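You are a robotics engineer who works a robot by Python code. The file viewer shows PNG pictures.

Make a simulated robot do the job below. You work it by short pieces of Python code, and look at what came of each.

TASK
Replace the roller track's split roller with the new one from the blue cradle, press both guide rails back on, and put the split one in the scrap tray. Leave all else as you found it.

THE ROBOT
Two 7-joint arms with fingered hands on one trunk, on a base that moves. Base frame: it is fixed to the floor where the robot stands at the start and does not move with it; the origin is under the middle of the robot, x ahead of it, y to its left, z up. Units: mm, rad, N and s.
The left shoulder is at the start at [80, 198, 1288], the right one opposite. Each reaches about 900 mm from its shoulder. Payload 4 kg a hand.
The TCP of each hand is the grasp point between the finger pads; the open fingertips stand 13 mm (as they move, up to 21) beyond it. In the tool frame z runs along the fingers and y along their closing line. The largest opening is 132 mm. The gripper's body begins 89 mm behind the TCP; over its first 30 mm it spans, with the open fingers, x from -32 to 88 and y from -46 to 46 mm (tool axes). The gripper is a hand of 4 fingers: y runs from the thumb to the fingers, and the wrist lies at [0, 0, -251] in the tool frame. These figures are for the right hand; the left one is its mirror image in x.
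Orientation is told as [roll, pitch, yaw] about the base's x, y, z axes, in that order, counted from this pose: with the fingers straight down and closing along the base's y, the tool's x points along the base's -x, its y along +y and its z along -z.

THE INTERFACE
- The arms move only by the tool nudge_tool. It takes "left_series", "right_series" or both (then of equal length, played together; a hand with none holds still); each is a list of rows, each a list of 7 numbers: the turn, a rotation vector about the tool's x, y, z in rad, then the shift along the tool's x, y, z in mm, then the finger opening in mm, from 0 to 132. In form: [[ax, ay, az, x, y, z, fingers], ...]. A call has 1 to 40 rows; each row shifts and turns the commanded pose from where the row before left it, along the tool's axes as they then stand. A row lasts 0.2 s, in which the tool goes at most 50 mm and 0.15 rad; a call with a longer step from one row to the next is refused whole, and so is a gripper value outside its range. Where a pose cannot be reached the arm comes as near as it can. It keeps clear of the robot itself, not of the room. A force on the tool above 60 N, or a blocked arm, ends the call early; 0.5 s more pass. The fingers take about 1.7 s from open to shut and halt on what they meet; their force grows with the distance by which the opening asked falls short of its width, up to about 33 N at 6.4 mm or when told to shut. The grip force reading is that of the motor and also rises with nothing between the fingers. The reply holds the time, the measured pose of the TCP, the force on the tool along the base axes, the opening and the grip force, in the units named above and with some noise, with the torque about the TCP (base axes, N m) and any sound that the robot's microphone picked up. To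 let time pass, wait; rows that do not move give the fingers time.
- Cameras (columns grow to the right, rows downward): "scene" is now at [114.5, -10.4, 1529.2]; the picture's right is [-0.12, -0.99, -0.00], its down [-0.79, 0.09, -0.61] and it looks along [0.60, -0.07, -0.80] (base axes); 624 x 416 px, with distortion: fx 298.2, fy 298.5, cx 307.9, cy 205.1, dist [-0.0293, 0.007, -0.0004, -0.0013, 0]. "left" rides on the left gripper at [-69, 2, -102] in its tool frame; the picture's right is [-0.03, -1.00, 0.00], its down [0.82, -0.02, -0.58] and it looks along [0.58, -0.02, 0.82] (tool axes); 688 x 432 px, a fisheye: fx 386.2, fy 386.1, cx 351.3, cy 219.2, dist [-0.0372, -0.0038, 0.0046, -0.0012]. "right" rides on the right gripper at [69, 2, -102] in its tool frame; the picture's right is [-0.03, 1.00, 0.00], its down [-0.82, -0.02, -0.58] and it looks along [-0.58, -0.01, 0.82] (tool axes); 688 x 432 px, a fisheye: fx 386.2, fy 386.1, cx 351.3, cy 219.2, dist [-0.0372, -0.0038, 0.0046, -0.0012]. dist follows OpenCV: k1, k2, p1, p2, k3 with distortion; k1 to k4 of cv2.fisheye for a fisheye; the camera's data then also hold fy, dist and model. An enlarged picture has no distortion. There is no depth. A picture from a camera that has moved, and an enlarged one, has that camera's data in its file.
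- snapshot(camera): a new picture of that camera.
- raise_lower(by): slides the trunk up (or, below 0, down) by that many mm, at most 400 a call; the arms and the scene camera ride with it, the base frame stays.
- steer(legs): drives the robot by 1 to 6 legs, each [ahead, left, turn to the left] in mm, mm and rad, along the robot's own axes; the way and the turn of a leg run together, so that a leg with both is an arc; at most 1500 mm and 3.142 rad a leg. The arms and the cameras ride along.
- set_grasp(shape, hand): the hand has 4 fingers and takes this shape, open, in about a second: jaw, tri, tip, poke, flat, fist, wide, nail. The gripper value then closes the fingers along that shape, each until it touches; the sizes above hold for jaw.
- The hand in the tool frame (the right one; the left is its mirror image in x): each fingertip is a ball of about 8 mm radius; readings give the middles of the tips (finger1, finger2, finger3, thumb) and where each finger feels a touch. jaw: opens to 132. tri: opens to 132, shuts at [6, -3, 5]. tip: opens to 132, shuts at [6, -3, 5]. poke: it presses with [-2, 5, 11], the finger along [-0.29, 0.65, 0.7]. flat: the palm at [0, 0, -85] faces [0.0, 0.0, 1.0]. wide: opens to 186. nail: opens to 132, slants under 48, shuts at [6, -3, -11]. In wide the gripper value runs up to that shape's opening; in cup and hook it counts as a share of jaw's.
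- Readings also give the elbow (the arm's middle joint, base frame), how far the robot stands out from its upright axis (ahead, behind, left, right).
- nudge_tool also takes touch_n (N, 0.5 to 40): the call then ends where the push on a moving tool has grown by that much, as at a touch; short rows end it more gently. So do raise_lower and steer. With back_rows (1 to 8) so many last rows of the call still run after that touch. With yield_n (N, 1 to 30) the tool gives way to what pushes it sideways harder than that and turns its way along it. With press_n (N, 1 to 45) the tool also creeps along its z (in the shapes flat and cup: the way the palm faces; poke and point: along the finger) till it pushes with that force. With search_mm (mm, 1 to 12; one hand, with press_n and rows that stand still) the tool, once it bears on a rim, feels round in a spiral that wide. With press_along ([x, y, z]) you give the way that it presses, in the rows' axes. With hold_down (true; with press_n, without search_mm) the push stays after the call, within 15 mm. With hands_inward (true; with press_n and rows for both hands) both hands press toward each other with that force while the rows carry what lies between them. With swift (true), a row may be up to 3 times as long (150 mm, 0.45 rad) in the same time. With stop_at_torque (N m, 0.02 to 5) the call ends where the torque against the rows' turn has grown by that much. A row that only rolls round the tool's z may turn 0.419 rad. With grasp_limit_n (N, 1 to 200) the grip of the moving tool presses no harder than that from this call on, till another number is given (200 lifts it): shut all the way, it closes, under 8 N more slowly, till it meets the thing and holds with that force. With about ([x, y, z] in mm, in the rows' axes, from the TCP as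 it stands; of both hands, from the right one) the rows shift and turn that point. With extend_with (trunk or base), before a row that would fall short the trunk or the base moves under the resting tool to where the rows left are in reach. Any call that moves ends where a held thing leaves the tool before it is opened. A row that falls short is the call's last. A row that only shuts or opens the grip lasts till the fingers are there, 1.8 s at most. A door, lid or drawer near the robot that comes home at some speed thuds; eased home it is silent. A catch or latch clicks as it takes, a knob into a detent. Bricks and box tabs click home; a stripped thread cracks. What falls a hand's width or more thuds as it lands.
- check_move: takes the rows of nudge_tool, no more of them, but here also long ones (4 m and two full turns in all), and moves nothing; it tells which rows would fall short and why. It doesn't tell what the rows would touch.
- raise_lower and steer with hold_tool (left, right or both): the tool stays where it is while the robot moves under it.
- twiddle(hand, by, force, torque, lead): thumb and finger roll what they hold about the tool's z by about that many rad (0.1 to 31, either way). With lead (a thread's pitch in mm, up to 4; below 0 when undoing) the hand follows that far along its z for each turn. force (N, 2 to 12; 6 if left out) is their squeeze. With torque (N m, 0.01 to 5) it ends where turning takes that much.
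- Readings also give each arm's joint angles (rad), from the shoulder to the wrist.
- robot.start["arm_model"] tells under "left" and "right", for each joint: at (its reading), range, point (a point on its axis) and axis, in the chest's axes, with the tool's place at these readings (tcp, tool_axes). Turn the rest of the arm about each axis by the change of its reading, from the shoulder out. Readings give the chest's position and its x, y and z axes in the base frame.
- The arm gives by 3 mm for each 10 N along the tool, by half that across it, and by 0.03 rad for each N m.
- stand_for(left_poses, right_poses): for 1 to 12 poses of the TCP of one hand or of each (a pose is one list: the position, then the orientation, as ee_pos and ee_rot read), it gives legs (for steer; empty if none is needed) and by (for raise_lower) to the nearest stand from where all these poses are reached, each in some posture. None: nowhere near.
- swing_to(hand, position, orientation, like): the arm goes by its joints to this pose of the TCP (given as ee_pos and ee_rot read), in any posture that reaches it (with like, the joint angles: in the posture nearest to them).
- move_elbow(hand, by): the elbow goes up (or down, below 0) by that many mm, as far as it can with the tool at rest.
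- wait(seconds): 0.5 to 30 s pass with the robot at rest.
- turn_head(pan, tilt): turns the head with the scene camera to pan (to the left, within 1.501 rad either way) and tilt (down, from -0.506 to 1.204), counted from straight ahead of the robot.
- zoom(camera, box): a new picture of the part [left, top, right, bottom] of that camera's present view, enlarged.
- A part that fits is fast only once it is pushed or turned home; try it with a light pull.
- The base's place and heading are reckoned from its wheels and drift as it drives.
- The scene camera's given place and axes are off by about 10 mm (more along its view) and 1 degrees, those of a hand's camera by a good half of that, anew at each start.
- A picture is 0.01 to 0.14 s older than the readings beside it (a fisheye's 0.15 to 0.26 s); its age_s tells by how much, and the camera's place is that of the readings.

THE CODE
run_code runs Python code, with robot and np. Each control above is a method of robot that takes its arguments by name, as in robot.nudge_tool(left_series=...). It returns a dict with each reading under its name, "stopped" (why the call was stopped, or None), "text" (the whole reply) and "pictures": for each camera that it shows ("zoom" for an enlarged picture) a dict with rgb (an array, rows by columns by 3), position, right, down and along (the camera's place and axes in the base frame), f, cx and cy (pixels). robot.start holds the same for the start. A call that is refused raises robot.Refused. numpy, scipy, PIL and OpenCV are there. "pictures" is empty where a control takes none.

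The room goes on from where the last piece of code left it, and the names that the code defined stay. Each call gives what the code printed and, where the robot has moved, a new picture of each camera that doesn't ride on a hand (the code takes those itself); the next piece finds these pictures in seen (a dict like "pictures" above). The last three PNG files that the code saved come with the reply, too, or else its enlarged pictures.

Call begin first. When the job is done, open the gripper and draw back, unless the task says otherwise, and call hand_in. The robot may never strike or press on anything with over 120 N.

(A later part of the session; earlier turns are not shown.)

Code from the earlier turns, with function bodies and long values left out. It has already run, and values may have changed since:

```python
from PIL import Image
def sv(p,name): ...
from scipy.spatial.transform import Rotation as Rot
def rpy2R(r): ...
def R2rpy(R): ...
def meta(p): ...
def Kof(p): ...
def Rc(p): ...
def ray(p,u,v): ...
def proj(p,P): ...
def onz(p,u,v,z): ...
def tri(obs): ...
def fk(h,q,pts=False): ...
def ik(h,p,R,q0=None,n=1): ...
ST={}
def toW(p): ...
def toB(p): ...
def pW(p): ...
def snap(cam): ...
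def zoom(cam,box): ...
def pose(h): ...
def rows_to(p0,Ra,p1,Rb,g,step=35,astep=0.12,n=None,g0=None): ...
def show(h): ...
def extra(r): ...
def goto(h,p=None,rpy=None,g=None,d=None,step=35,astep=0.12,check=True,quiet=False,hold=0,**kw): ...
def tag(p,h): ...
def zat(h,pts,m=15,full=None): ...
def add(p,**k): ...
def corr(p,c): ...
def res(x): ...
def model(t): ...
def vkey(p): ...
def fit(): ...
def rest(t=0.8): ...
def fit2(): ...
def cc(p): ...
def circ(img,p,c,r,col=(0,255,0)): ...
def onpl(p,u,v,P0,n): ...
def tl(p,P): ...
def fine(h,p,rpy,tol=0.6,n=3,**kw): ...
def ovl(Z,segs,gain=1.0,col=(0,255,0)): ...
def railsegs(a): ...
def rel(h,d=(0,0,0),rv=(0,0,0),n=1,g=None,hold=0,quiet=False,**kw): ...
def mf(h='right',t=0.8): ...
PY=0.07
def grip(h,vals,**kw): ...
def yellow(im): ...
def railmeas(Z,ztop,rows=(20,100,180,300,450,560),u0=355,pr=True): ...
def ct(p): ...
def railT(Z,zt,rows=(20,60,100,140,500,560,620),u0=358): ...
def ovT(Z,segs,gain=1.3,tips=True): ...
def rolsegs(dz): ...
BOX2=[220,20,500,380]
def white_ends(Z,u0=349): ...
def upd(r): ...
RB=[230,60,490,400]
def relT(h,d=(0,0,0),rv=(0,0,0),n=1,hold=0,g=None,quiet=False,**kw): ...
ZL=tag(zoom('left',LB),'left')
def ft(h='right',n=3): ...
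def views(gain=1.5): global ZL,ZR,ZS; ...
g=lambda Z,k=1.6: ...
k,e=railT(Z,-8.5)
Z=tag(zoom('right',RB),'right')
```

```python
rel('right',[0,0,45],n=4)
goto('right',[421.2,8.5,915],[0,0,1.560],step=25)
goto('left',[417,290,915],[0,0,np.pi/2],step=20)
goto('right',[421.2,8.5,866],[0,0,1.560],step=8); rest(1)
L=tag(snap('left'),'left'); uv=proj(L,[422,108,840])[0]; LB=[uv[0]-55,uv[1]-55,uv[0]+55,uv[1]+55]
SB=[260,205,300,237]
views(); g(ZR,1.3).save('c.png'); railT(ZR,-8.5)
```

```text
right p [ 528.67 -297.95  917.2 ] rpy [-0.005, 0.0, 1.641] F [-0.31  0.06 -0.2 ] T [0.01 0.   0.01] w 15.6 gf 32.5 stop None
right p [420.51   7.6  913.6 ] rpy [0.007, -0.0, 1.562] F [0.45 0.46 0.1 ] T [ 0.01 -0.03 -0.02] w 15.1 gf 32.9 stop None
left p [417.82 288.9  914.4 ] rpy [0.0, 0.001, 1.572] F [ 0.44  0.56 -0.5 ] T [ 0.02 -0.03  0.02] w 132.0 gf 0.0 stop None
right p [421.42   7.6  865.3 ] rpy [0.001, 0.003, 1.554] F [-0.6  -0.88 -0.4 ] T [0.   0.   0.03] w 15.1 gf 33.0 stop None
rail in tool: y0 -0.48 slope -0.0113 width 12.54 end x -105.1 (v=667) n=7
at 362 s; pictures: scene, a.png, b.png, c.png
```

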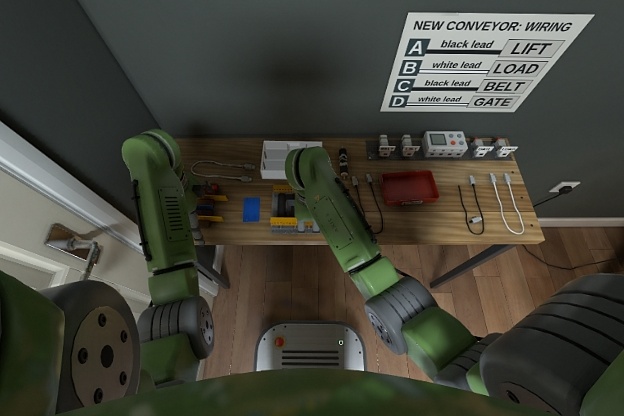

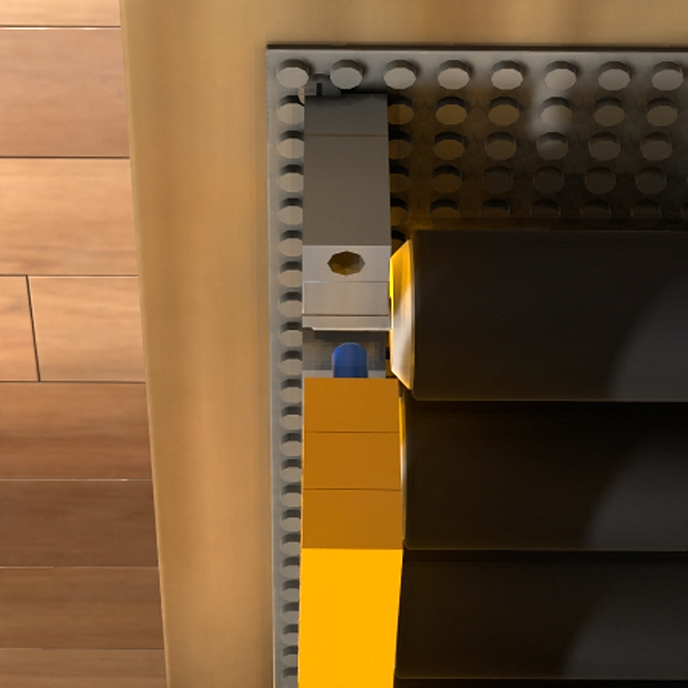

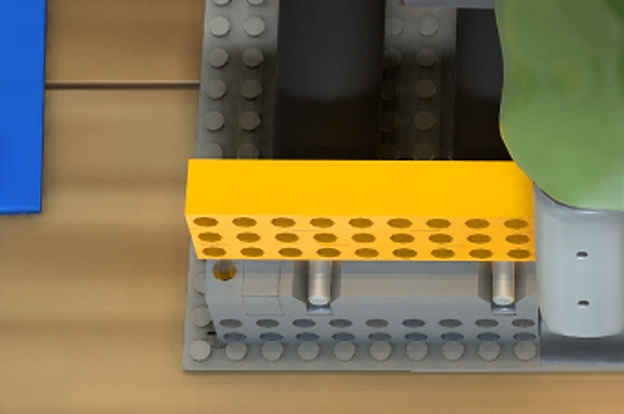

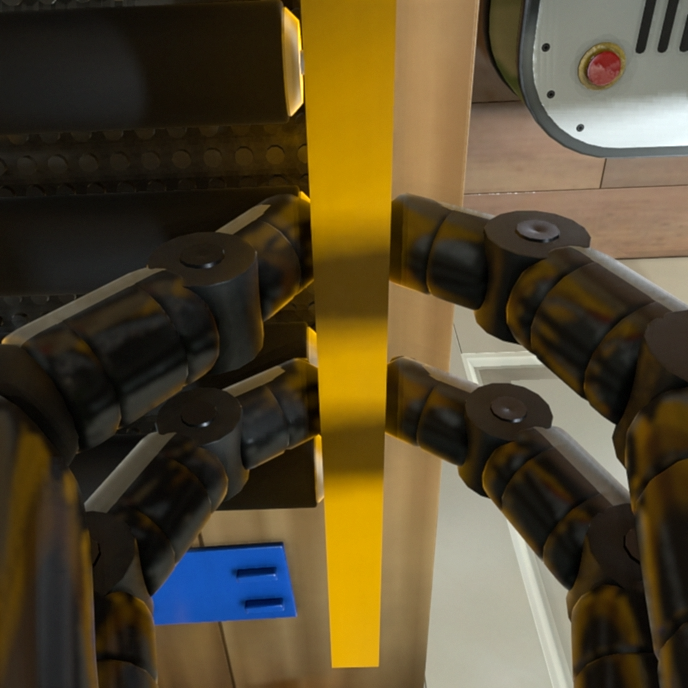

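```python
def edge_u(im,v,u0,w=5):
    a=im[v-2:v+3].astype(float).mean(0); d=np.linalg.norm(a[u0-w+1:u0+w+2]-a[u0-w-1:u0+w],axis=1); i=np.argmax(d)
    lo,hi=max(0,i-1),min(len(d),i+2); return u0-w+(np.arange(lo,hi)*d[lo:hi]).sum()/d[lo:hi].sum()
def line_dir(Z,p0,p1,z,n=12,w=4):
    P=[]
    for t in np.linspace(0,1,n):
        v=int(round(p0[1]+t*(p1[1]-p0[1]))); u=edge_u(Z['rgb'],v,int(round(p0[0]+t*(p1[0]-p0[0]))),w); P.append(onz(Z,u,v,z))
    P=np.array(P); k=np.polyfit(P[:,1]-108,P[:,0],1); print('x@108 %.2f yaw %.4f'%(k[1],-k[0]),'yspan',P[[0,-1],1],'res %.2f'%np.std(np.polyval(k,P[:,1]-108)-P[:,0])); return k
line_dir(ZL,(267,55),(275,680),802)
line_dir(ZL,(301,555),(298,680),874.5); line_dir(ZL,(403,555),(394,680),874.5)
for uv,z in (((346,263),830.3),((304,246),830.3),((389,246),830.3),((305,378),850),((398,378),850),((301,548),874.5),((404,548),874.5)): print(uv,onz(ZL,*uv,z))
```

```text
x@108 409.21 yaw 0.0118 yspan [120.14 -65.08] res 0.12
x@108 415.72 yaw 0.0001 yspan [108.89  78.06] res 0.03
x@108 428.62 yaw 0.0018 yspan [109.23  78.41] res 0.03
(346, 263) [421.59 108.28 830.3 ]
(304, 246) [415.5  111.99 830.3 ]
(389, 246) [427.63 112.3  830.3 ]
(305, 378) [415.97 109.78 850.  ]
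(398, 378) [428.57 110.11 850.  ]
(301, 548) [415.83 110.5  874.5 ]
(404, 548) [428.77 110.84 874.5 ]
at 362 s; pictures: none, as the robot has not moved
```

```python
rel('right',[0.4,0,-9],rv=[0,0,0.010],n=8,touch_n=2.5); ft(n=2); views(); railT(ZR,-8.5)
line_dir(ZL,(267,55),(275,680),802)
m=yellow(ZL['rgb']); 
def rail_dir_left(Z,z,v0=520,v1=620):
    m=yellow(Z['rgb']); e=[]
    for v in (v0,v1):
        a=b=348
        while m[v,a-1]: a-=1
        while m[v,b+1]: b+=1
        e.append((a,b))
    print(e); line_dir(Z,(e[0][0],v0),(e[1][0],v1),z); line_dir(Z,(e[0][1],v0),(e[1][1],v1),z)
rail_dir_left(ZL,864,500,660)
```

```text
right p [422.76   8.17 855.6 ] rpy [0.006, 0.004, 1.565] F [-0.07 -1.12 -0.6 ] T [-0.01 -0.    0.05] w 15.1 gf 33.4 stop None
p [422.77   8.07 855.7 ] F [ 0.12 -0.03 -0.47] T [-0.012, 0.019, -0.005]
rail in tool: y0 -0.57 slope -0.0189 width 12.59 end x -105.6 (v=668) n=4
x@108 409.25 yaw 0.0134 yspan [120.15 -65.05] res 0.18
[(298, 405), (299, 396)]
x@108 415.26 yaw 0.0171 yspan [103.71  62.96] res 0.02
x@108 429.62 yaw -0.0006 yspan [104.08  63.33] res 0.22
at 365 s; pictures: scene, a.png, b.png
```

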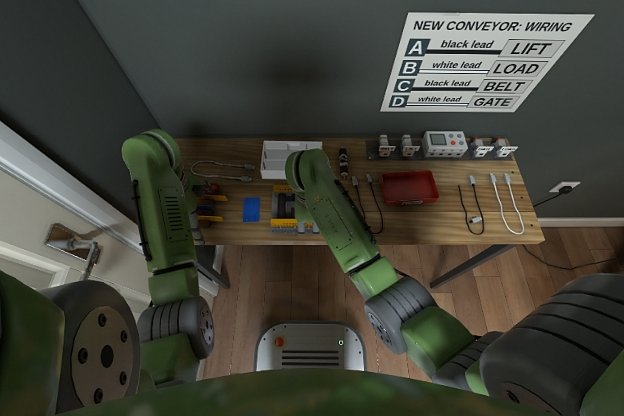

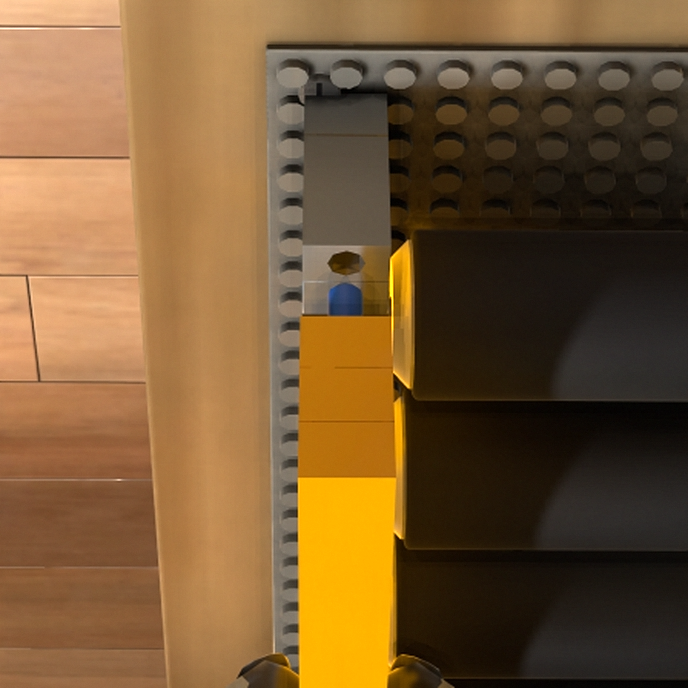

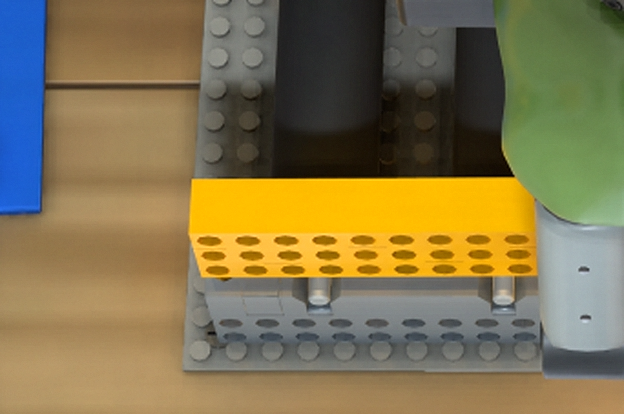

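```python
rel('right',[-0.2,0.4,-1],rv=[0,0,-0.003],n=2)
r=rel('right',[0,0,-7],n=14,touch_n=2.5); ft(); views(); rail_dir_left(ZL,857,470,590); railT(ZR,-8.5)
```

```text
right p [420.43   9.1  855.  ] rpy [0.005, 0.004, 1.565] F [-0.31  0.06 -0.9 ] T [-0.    0.03 -0.01] w 15.1 gf 32.6 stop None
right p [420.78   8.74 847.8 ] rpy [0.003, 0.003, 1.562] F [-0.36  0.46 -0.8 ] T [ 0.06 -0.   -0.08] w 15.1 gf 33.1 stop None
p [420.79   8.64 847.8 ] F [ 0.53  0.24 -0.2 ] T [0.017, -0.001, -0.037]
[(298, 405), (298, 393)]
x@108 415.15 yaw 0.0118 yspan [99.27 68.92] res 0.00
x@108 429.83 yaw -0.0105 yspan [99.64 69.29] res 0.21
rail in tool: y0 -0.54 slope -0.0159 width 12.54 end x -105.6 (v=668) n=4
at 371 s; pictures: scene, a.png, b.png
```

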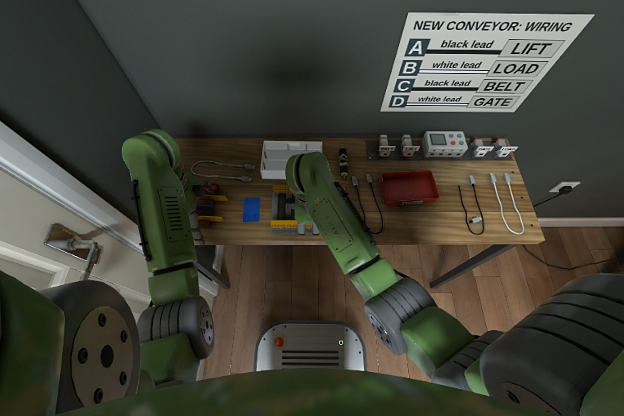

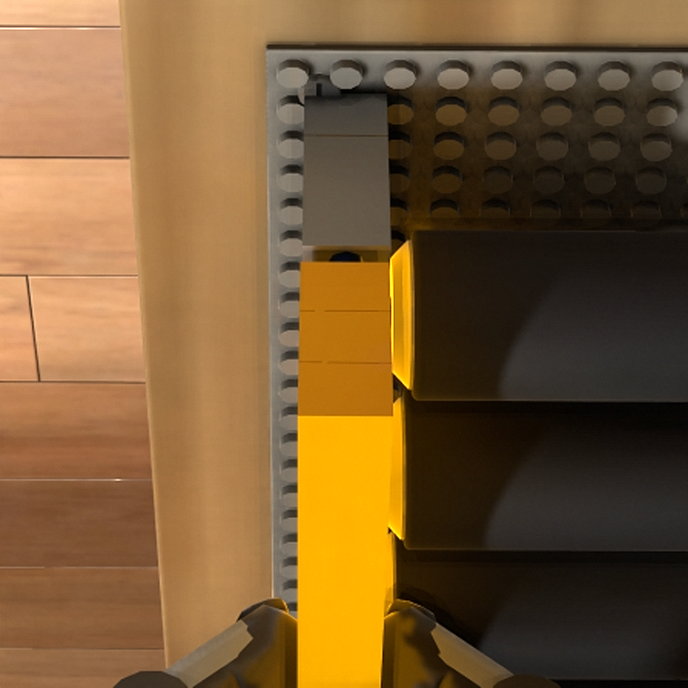

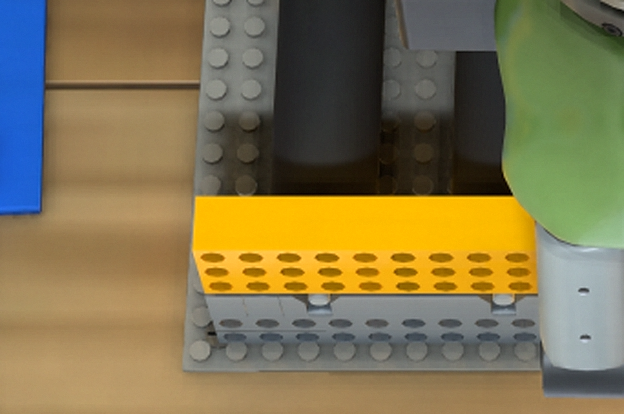

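```python
r=rel('right',[0,0,-9],n=12,touch_n=15); ft(); views()
```

```text
right p [421.63  10.05 846.  ] rpy [-0.001, 0.0, 1.561] F [-1.92 -1.64 12.3 ] T [-0.06  0.05 -0.07] w 15.3 gf 32.5 stop None
   >> heard: snap
p [421.51  10.23 846.  ] F [-2.59 -1.72 12.73] T [-0.04, 0.029, -0.027]
at 375 s; pictures: scene, a.png, b.png
```

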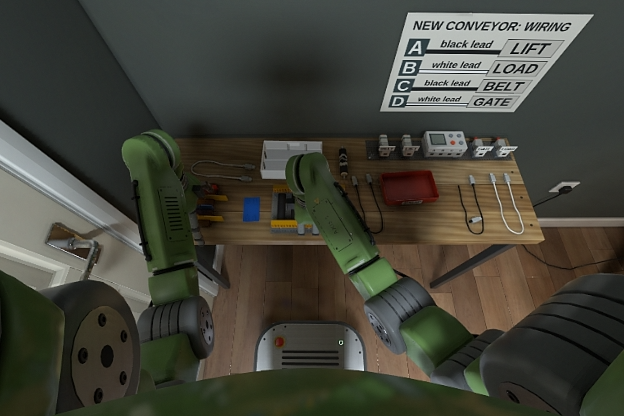

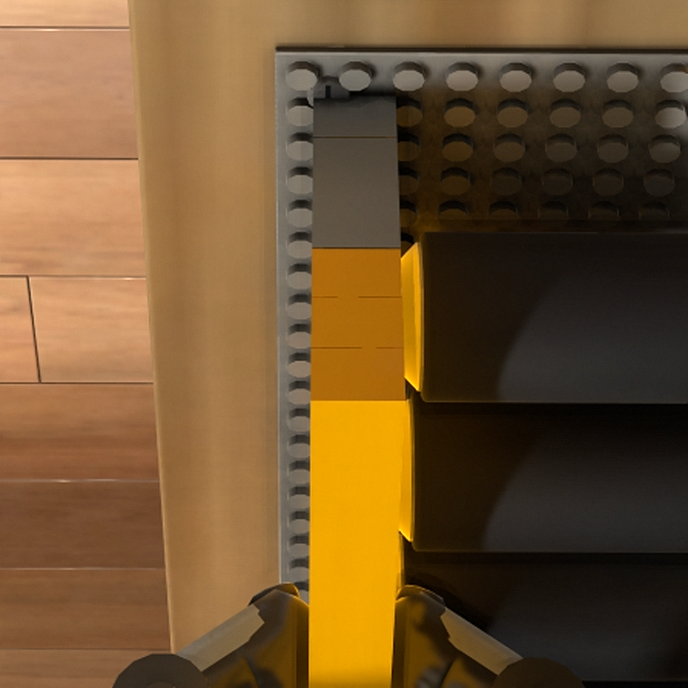

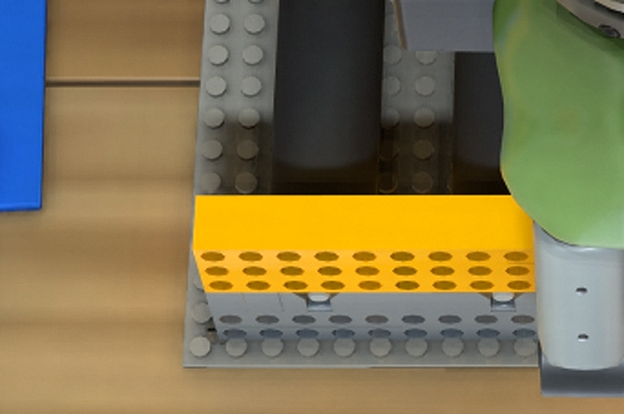

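```python
rel('right',[-0.3,0,3],n=3); ft(n=1)
grip('right',[8,8,12,12,16,16,20,20,28,28]); ft(n=1)
rel('right',[0,0,60],n=10)
goto('left',[440,290,985],[0,0,np.pi/2],step=20)
goto('right',[480,-140,945],[0,0,np.pi/2],g=132,step=20,hold=3); rest(1)
Z=zat('right',[[410,-104,802],[547,-104,802],[410,-60,856],[547,-60,856]],m=10); g(Z,1.2).save('a.png')
Z=zoom('scene',[265,175,355,240]); g(Z,1.3).save('b.png')
```

```text
right p [421.49  10.33 846.2 ] rpy [0.002, 0.004, 1.564] F [-2.02 -2.46  7.4 ] T [-0.05 -0.02  0.01] w 15.4 gf 33.2 stop None
p [421.49  10.33 846.2 ] F [-1.55 -2.32  6.63] T [-0.03, -0.004, 0.03]
right p [420.77   8.83 846.7 ] rpy [0.003, 0.004, 1.564] F [-0.36 -0.35  0.3 ] T [0. 0. 0.] w 27.4 gf 0.0 stop None
   >> right_mean force: [-0.52, -1.39, 0.17]
p [420.77   8.83 846.7 ] F [ 0.16 -0.13  0.3 ] T [-0.001, 0.01, -0.01]
right p [419.32   9.97 903.2 ] rpy [0.003, 0.002, 1.564] F [ 0.33 -1.07 -1.  ] T [-0.02  0.02 -0.03] w 27.8 gf 0.1 stop None
left p [441.67 291.57 985.2 ] rpy [-0.001, 0.0, 1.569] F [-1.09 -0.13 -0.5 ] T [-0.    0.02 -0.02] w 132.0 gf 0.0 stop None
right p [ 480.79 -141.46  945.4 ] rpy [-0.002, -0.004, 1.572] F [ 0.46 -0.45 -1.4 ] T [-0.01 -0.02  0.  ] w 131.8 gf 0.0 stop None
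   >> right_mean force: [-0.1, -0.02, -0.07]
at 388 s; pictures: scene, a.png, b.png
```

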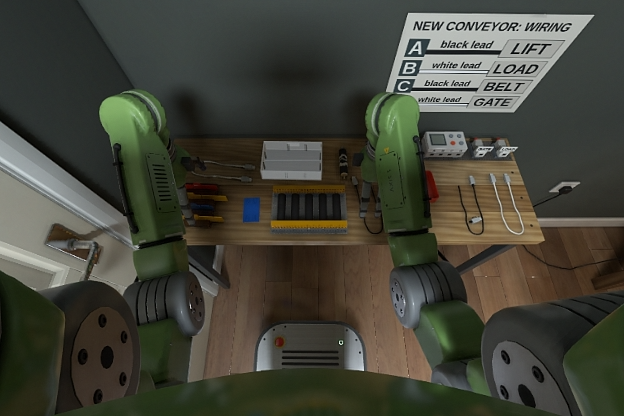

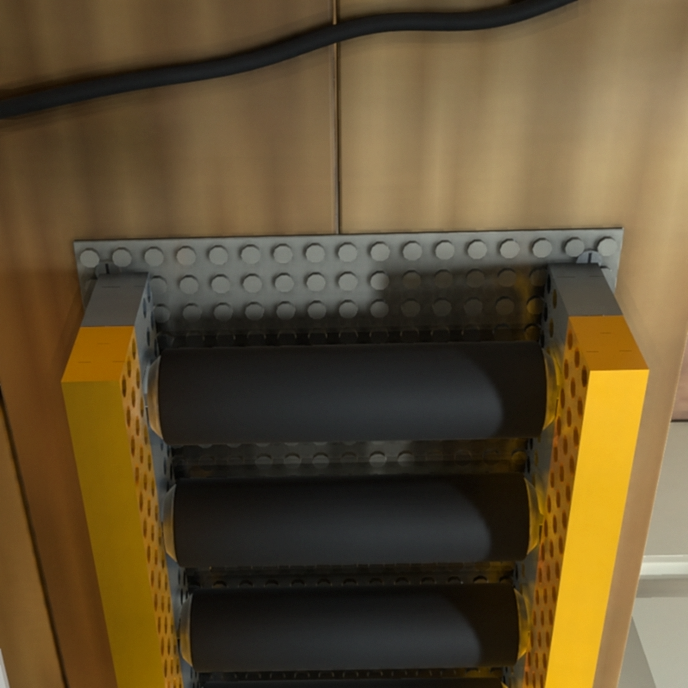

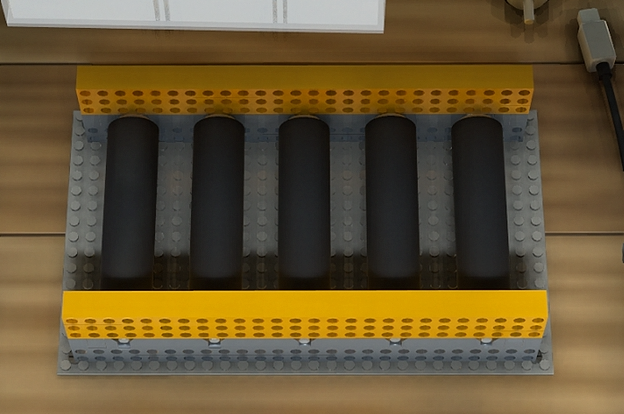

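```python
goto('right',[540,-110,965],[0,0,0],g=44,step=20,hold=2)
upd(robot.raise_lower(by=-50)); show('right'); show('left')
goto('right',[648,-100,900],[0,0,0],step=20)
goto('right',[648,-100,850],[0,0,0],step=10); rest()
Z=tag(zoom('right',BOX2),'right'); ovT(Z,rolsegs(Z['tp'][2]-813.4),gain=2).save('a.png')
```

```text
right p [ 539.19 -107.83  964.9 ] rpy [-0.003, -0.004, -0.005] F [ 0.11 -0.09  0.1 ] T [ 0.   -0.02 -0.01] w 44.0 gf 0.1 stop None
   >> right_mean force: [-0.01, 0.18, 0.05]
right p [ 541.6  -108.65  914.7 ] rpy [-0.003, -0.004, -0.003] F [ 0.04  0.51 -0.1 ] T [-0.01  0.02  0.03] w 44.0 gf 0.0 stop None
left p [441.5  292.96 935.1 ] rpy [-0.0, -0.001, 1.571] F [ 0.15 -0.39 -0.9 ] T [-0.03  0.01  0.04] w 132.0 gf 0.1 stop None
right p [646.82 -99.18 899.6 ] rpy [-0.002, 0.0, -0.002] F [ 0.08 -0.69  0.2 ] T [ 0.02 -0.01 -0.03] w 44.0 gf 0.0 stop None
right p [ 648.93 -101.65  850.9 ] rpy [0.006, 0.002, -0.003] F [ 0.73  0.59 -0.3 ] T [ 0.04  0.02 -0.02] w 44.0 gf 0.2 stop None
at 397 s; pictures: scene, a.png
```

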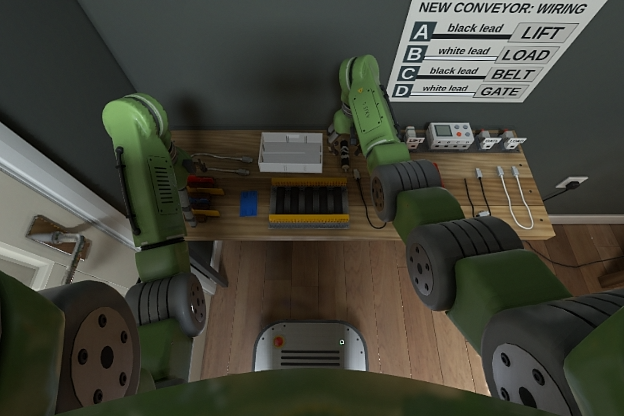

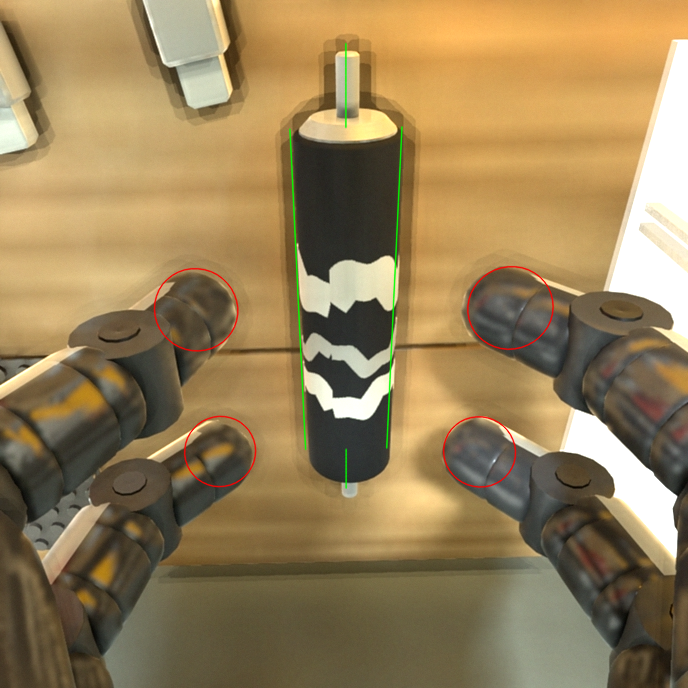

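```python
rel('right',[1.5,0.4,-18],n=6,g=36)
r=rel('right',[0,0,-14],n=10,touch_n=3); rest(); show('right')
r=grip('right',[30,30,26,26,22,22,19,19,16,16,12,12],grasp_limit_n=12); f=mf(); print(f,ST.get('right_touch'))
if ST['right_grip_width']>19.5 and f[2]<3:
    rel('right',[0,0,20],n=8); rest()
Z=tag(zoom('right',BOX2),'right'); g(Z,2).save('a.png'); show('right')
```

```text
right p [ 648.57 -100.28  833.7 ] rpy [0.006, 0.002, 0.008] F [0.03 0.61 0.2 ] T [-0.03  0.01  0.01] w 34.7 gf 0.0 stop None
right p [ 649.05 -100.93  818.6 ] rpy [0.006, 0.004, 0.008] F [-0.71  0.02 -1.1 ] T [-0.01  0.03  0.03] w 34.7 gf 0.1 stop None
right p [ 649.25 -100.9   818.9 ] rpy [0.006, 0.002, 0.008] F [-0.04  1.2   0.6 ] T [0.   0.   0.03] w 34.7 gf 0.0 stop None
right p [ 649.25 -100.9   818.8 ] rpy [0.006, 0.002, 0.008] F [0.72 0.69 0.5 ] T [-0.02 -0.    0.01] w 23.9 gf 12.6 stop None
   >> right_mean force: [0.09, 0.01, 0.12]
[-0.29 -0.21 -0.08] [[18.3, 11.3, 3.5], [-19.5, 12.1, 5.1], [-17.8, -12.0, 4.7], [19.8, -13.4, 4.4]]
right p [ 648.75 -100.96  837.5 ] rpy [0.006, 0.002, 0.008] F [-0.3  -0.04 -0.7 ] T [0.05 0.01 0.  ] w 23.9 gf 11.8 stop None
right p [ 649.21 -101.41  837.5 ] rpy [0.006, 0.002, 0.008] F [ 0.52 -0.14 -0.4 ] T [ 0.01  0.01 -0.05] w 23.9 gf 12.0 stop None
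at 409 s; pictures: scene, a.png
```

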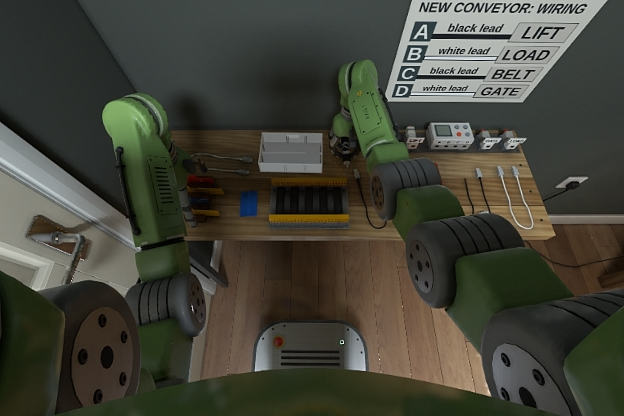

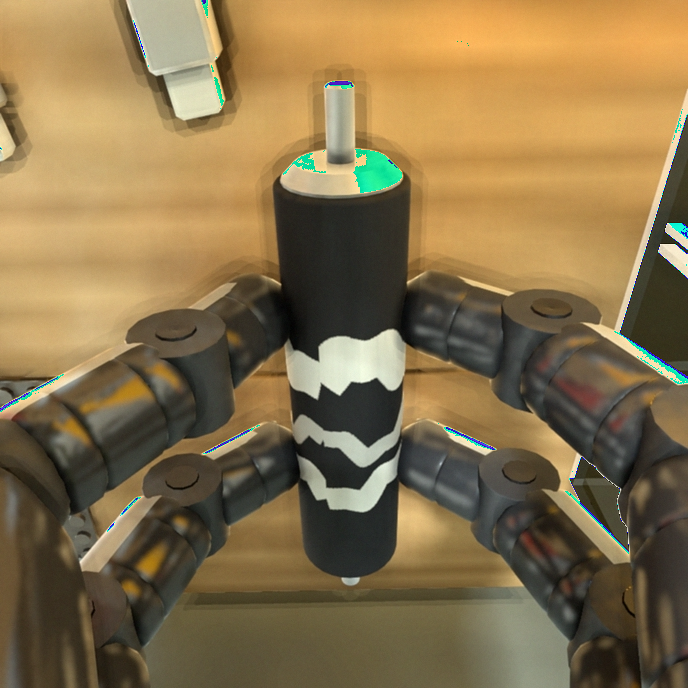

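```python
g=lambda Z,k=1.3: Image.fromarray(np.clip(Z['rgb'].astype(float)*k,0,255).astype(np.uint8))
rel('right',[0,0,62],n=6)
goto('right',[560,-200,900],[0,0,0.3],step=20)
goto('right',[555,-299,895],[0,0,np.pi/2+PY],step=20,astep=0.1)
goto('right',[555,-299,860],[0,0,np.pi/2+PY],step=10); rest()
Z=tag(snap('right'),'right'); 
tc=np.array([555,-297,829.]); Ry=Rot.from_euler('z',PY).as_matrix()
cs=[tc+Ry@[sx*50,sy*75,0] for sx,sy in ((1,1),(1,-1),(-1,-1),(-1,1))]
ovl(Z,[(cs[i],cs[(i+1)%4]) for i in range(4)],1.3).save('a.png')
g(zoom('scene',[360,140,470,220])).save('b.png')
```

```text
right p [650.1  -99.59 899.9 ] rpy [0.006, 0.002, 0.008] F [-0.07  1.4  -0.5 ] T [ 0.   -0.01  0.  ] w 23.8 gf 12.5 stop None
right p [ 559.55 -199.05  901.4 ] rpy [0.002, 0.005, 0.296] F [-0.67 -0.28 -0.4 ] T [ 0.01 -0.04  0.  ] w 23.8 gf 12.0 stop None
right p [ 553.38 -300.72  893.8 ] rpy [-0.002, -0.001, 1.642] F [-0.08 -0.21  0.3 ] T [ 0.02  0.   -0.02] w 23.9 gf 12.2 stop None
right p [ 554.1  -300.02  860.2 ] rpy [-0.001, 0.004, 1.638] F [ 0.35  0.45 -0.1 ] T [0.01 0.01 0.  ] w 23.9 gf 12.1 stop None
at 418 s; pictures: scene, a.png, b.png
```

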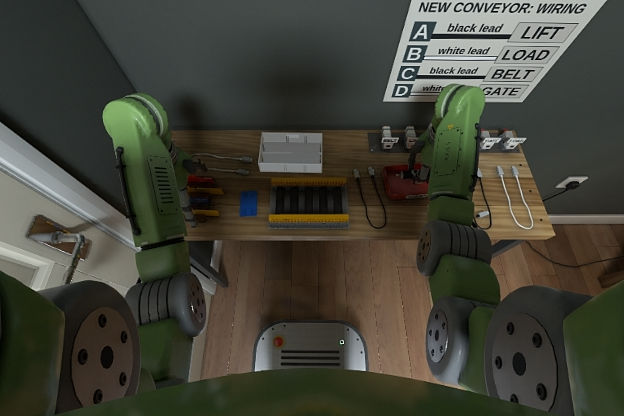

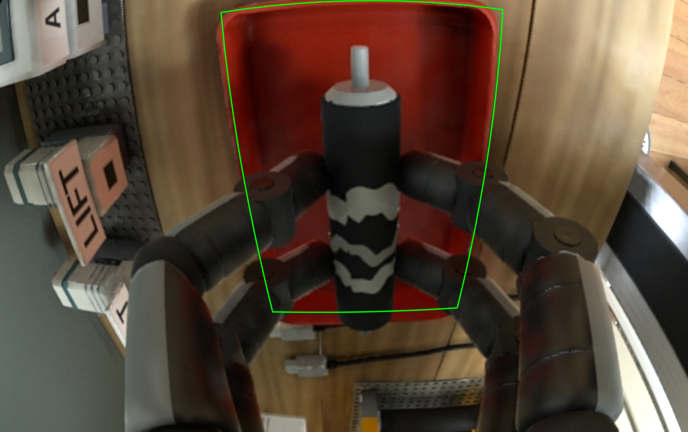

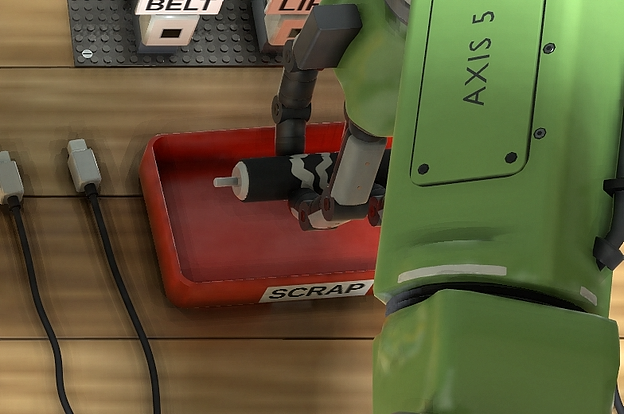

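```python
rel('right',[1,3,-24],n=8,touch_n=3)
r=rel('right',[0,0,-20],n=20,touch_n=2); f=mf(); print(f)
for i in range(6):
    if f[2]>0.3: break
    rel('right',[0,0,-0.7],quiet=True); f=mf(); print(pose('right')[0],f)
if f[2]>0.3 and pose('right')[0][2]<828:
    grip('right',[16,16,20,20,24,24,28,28,34,34]); rest(1)
    rel('right',[0,0,20],n=8); rel('right',[0,0,70],n=6); rest(1)
Z=tag(snap('right'),'right'); g(Z).save('a.png')
```

```text
right p [ 553.65 -295.45  836.7 ] rpy [-0.001, 0.004, 1.638] F [-0.45 -0.46 -0.7 ] T [ 0.04 -0.01 -0.01] w 23.9 gf 11.6 stop None
right p [ 556.35 -294.42  821.4 ] rpy [-0.001, 0.004, 1.638] F [-0.76 -0.39  0.  ] T [0.02 0.   0.03] w 23.9 gf 12.2 stop stopped in row 16 (right hand): the force on the tool changed by as much as was asked; the commanded pose now lies on the row's line, as far along as the tool got
   >> stopped in row 16 (right hand): the force on the tool changed by as much as was asked; the commanded pose now lies on the row's line, as far along as the tool got
[-0.41  0.06  0.23]
[ 556.25 -294.43  821.2 ] [-0.16 -0.13  1.57]
right p [ 555.7 -295.7  821.4] rpy [-0.001, 0.004, 1.64] F [0.45 0.46 0.5 ] T [ 0.   -0.01  0.  ] w 32.7 gf 0.0 stop None
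   >> right_mean force: [0.1, -0.04, 1.18]
right p [ 555.59 -294.81  841.5 ] rpy [-0.003, 0.004, 1.638] F [ 0.01 -0.1   0.  ] T [ 0.03  0.   -0.01] w 34.1 gf 0.1 stop None
right p [ 554.7  -295.82  911.9 ] rpy [-0.003, 0.004, 1.638] F [-0.48 -0.16  0.6 ] T [ 0.   -0.01  0.03] w 34.1 gf 0.0 stop None
at 434 s; pictures: scene, a.png
```

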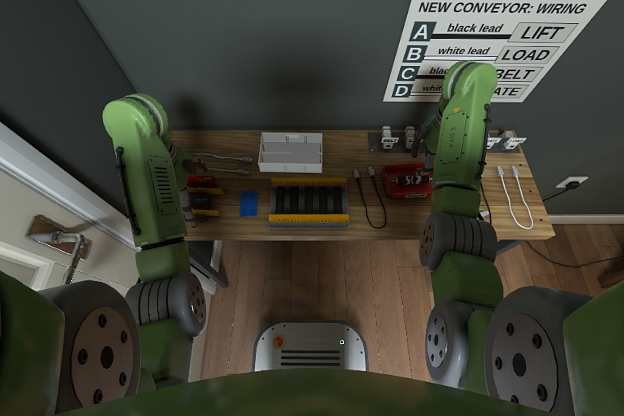

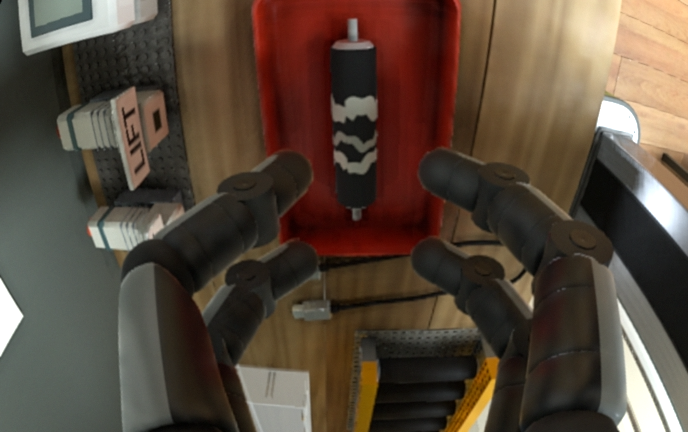

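```python
upd(robot.raise_lower(by=55))
goto('right',[450,-330,990],[0,0,np.pi/2],g=132,step=20,hold=4)
goto('left',[440,250,990],[0,0,np.pi/2],step=20)
r=upd(robot.steer(legs=[[-200,0,0]])); extra(r)
upd(robot.turn_head(pan=0,tilt=0.92)); r=rest(2); extra(r); show('right'); show('left')
S=snap('scene')
def zs(pts,m=8):
    uv=proj(S,pts); lo=uv.min(0)-m; hi=uv.max(0)+m; return zoom('scene',[*lo,*hi])
g(zs([[405,125,800],[405,-110,800],[550,125,860],[550,-110,860]]),1.2).save('a.png')
g(zs([[390,450,800],[390,-100,800],[760,450,800]]),1.2).save('b.png')
g(zs([[390,-100,800],[390,-650,800],[760,-100,860]]),1.2).save('c.png')
```

```text
right p [ 450.43 -329.04  990.3 ] rpy [-0.006, -0.0, 1.57] F [0.4  0.05 0.6 ] T [-0.02  0.01  0.01] w 132.0 gf 0.0 stop None
   >> right_mean force: [-0.61, 0.04, -0.14]
left p [439.34 251.6  987.8 ] rpy [-0.0, -0.001, 1.571] F [0.47 0.26 0.7 ] T [ 0.04  0.01 -0.02] w 132.0 gf 0.1 stop None
   >> right_mean force: [0.3, -0.02, -0.15]
right p [ 251.27 -328.78  989.4 ] rpy [-0.006, 0.0, 1.571] F [ 0.27 -0.57 -0.4 ] T [ 0.02 -0.01  0.03] w 132.0 gf 0.0 stop None
left p [239.15 252.85 989.5 ] rpy [-0.0, -0.001, 1.573] F [-0.29  0.77  0.5 ] T [ 0.01  0.02 -0.02] w 132.0 gf 0.1 stop None
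at 444 s; pictures: scene, a.png, b.png, c.png
```

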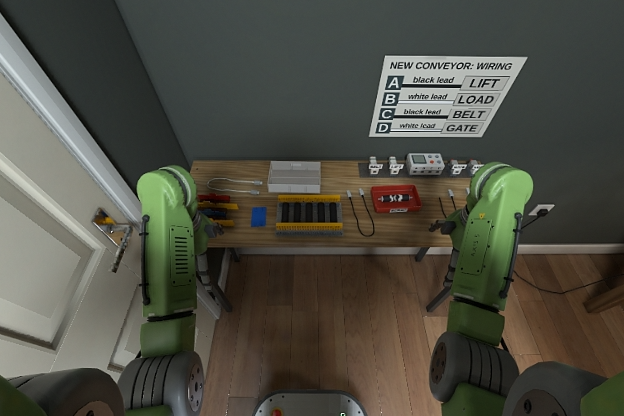

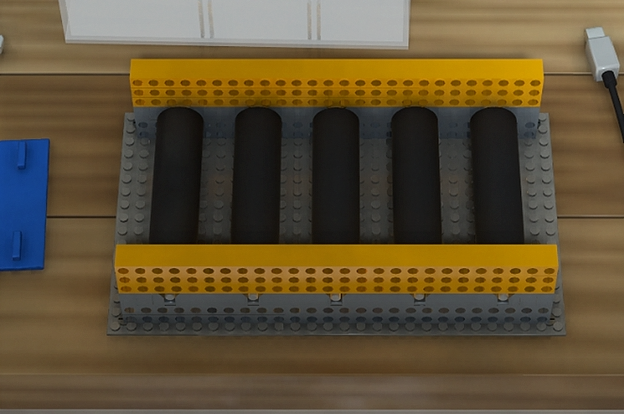

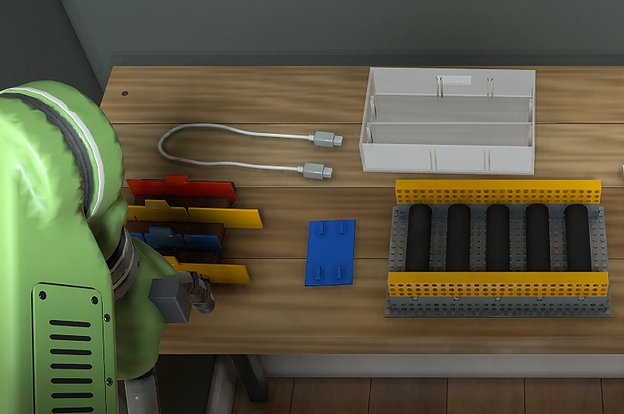

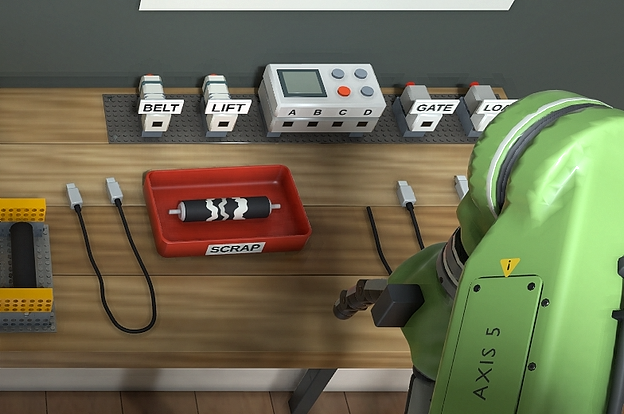

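Request:
hand_in()

```text
Handed in.
```

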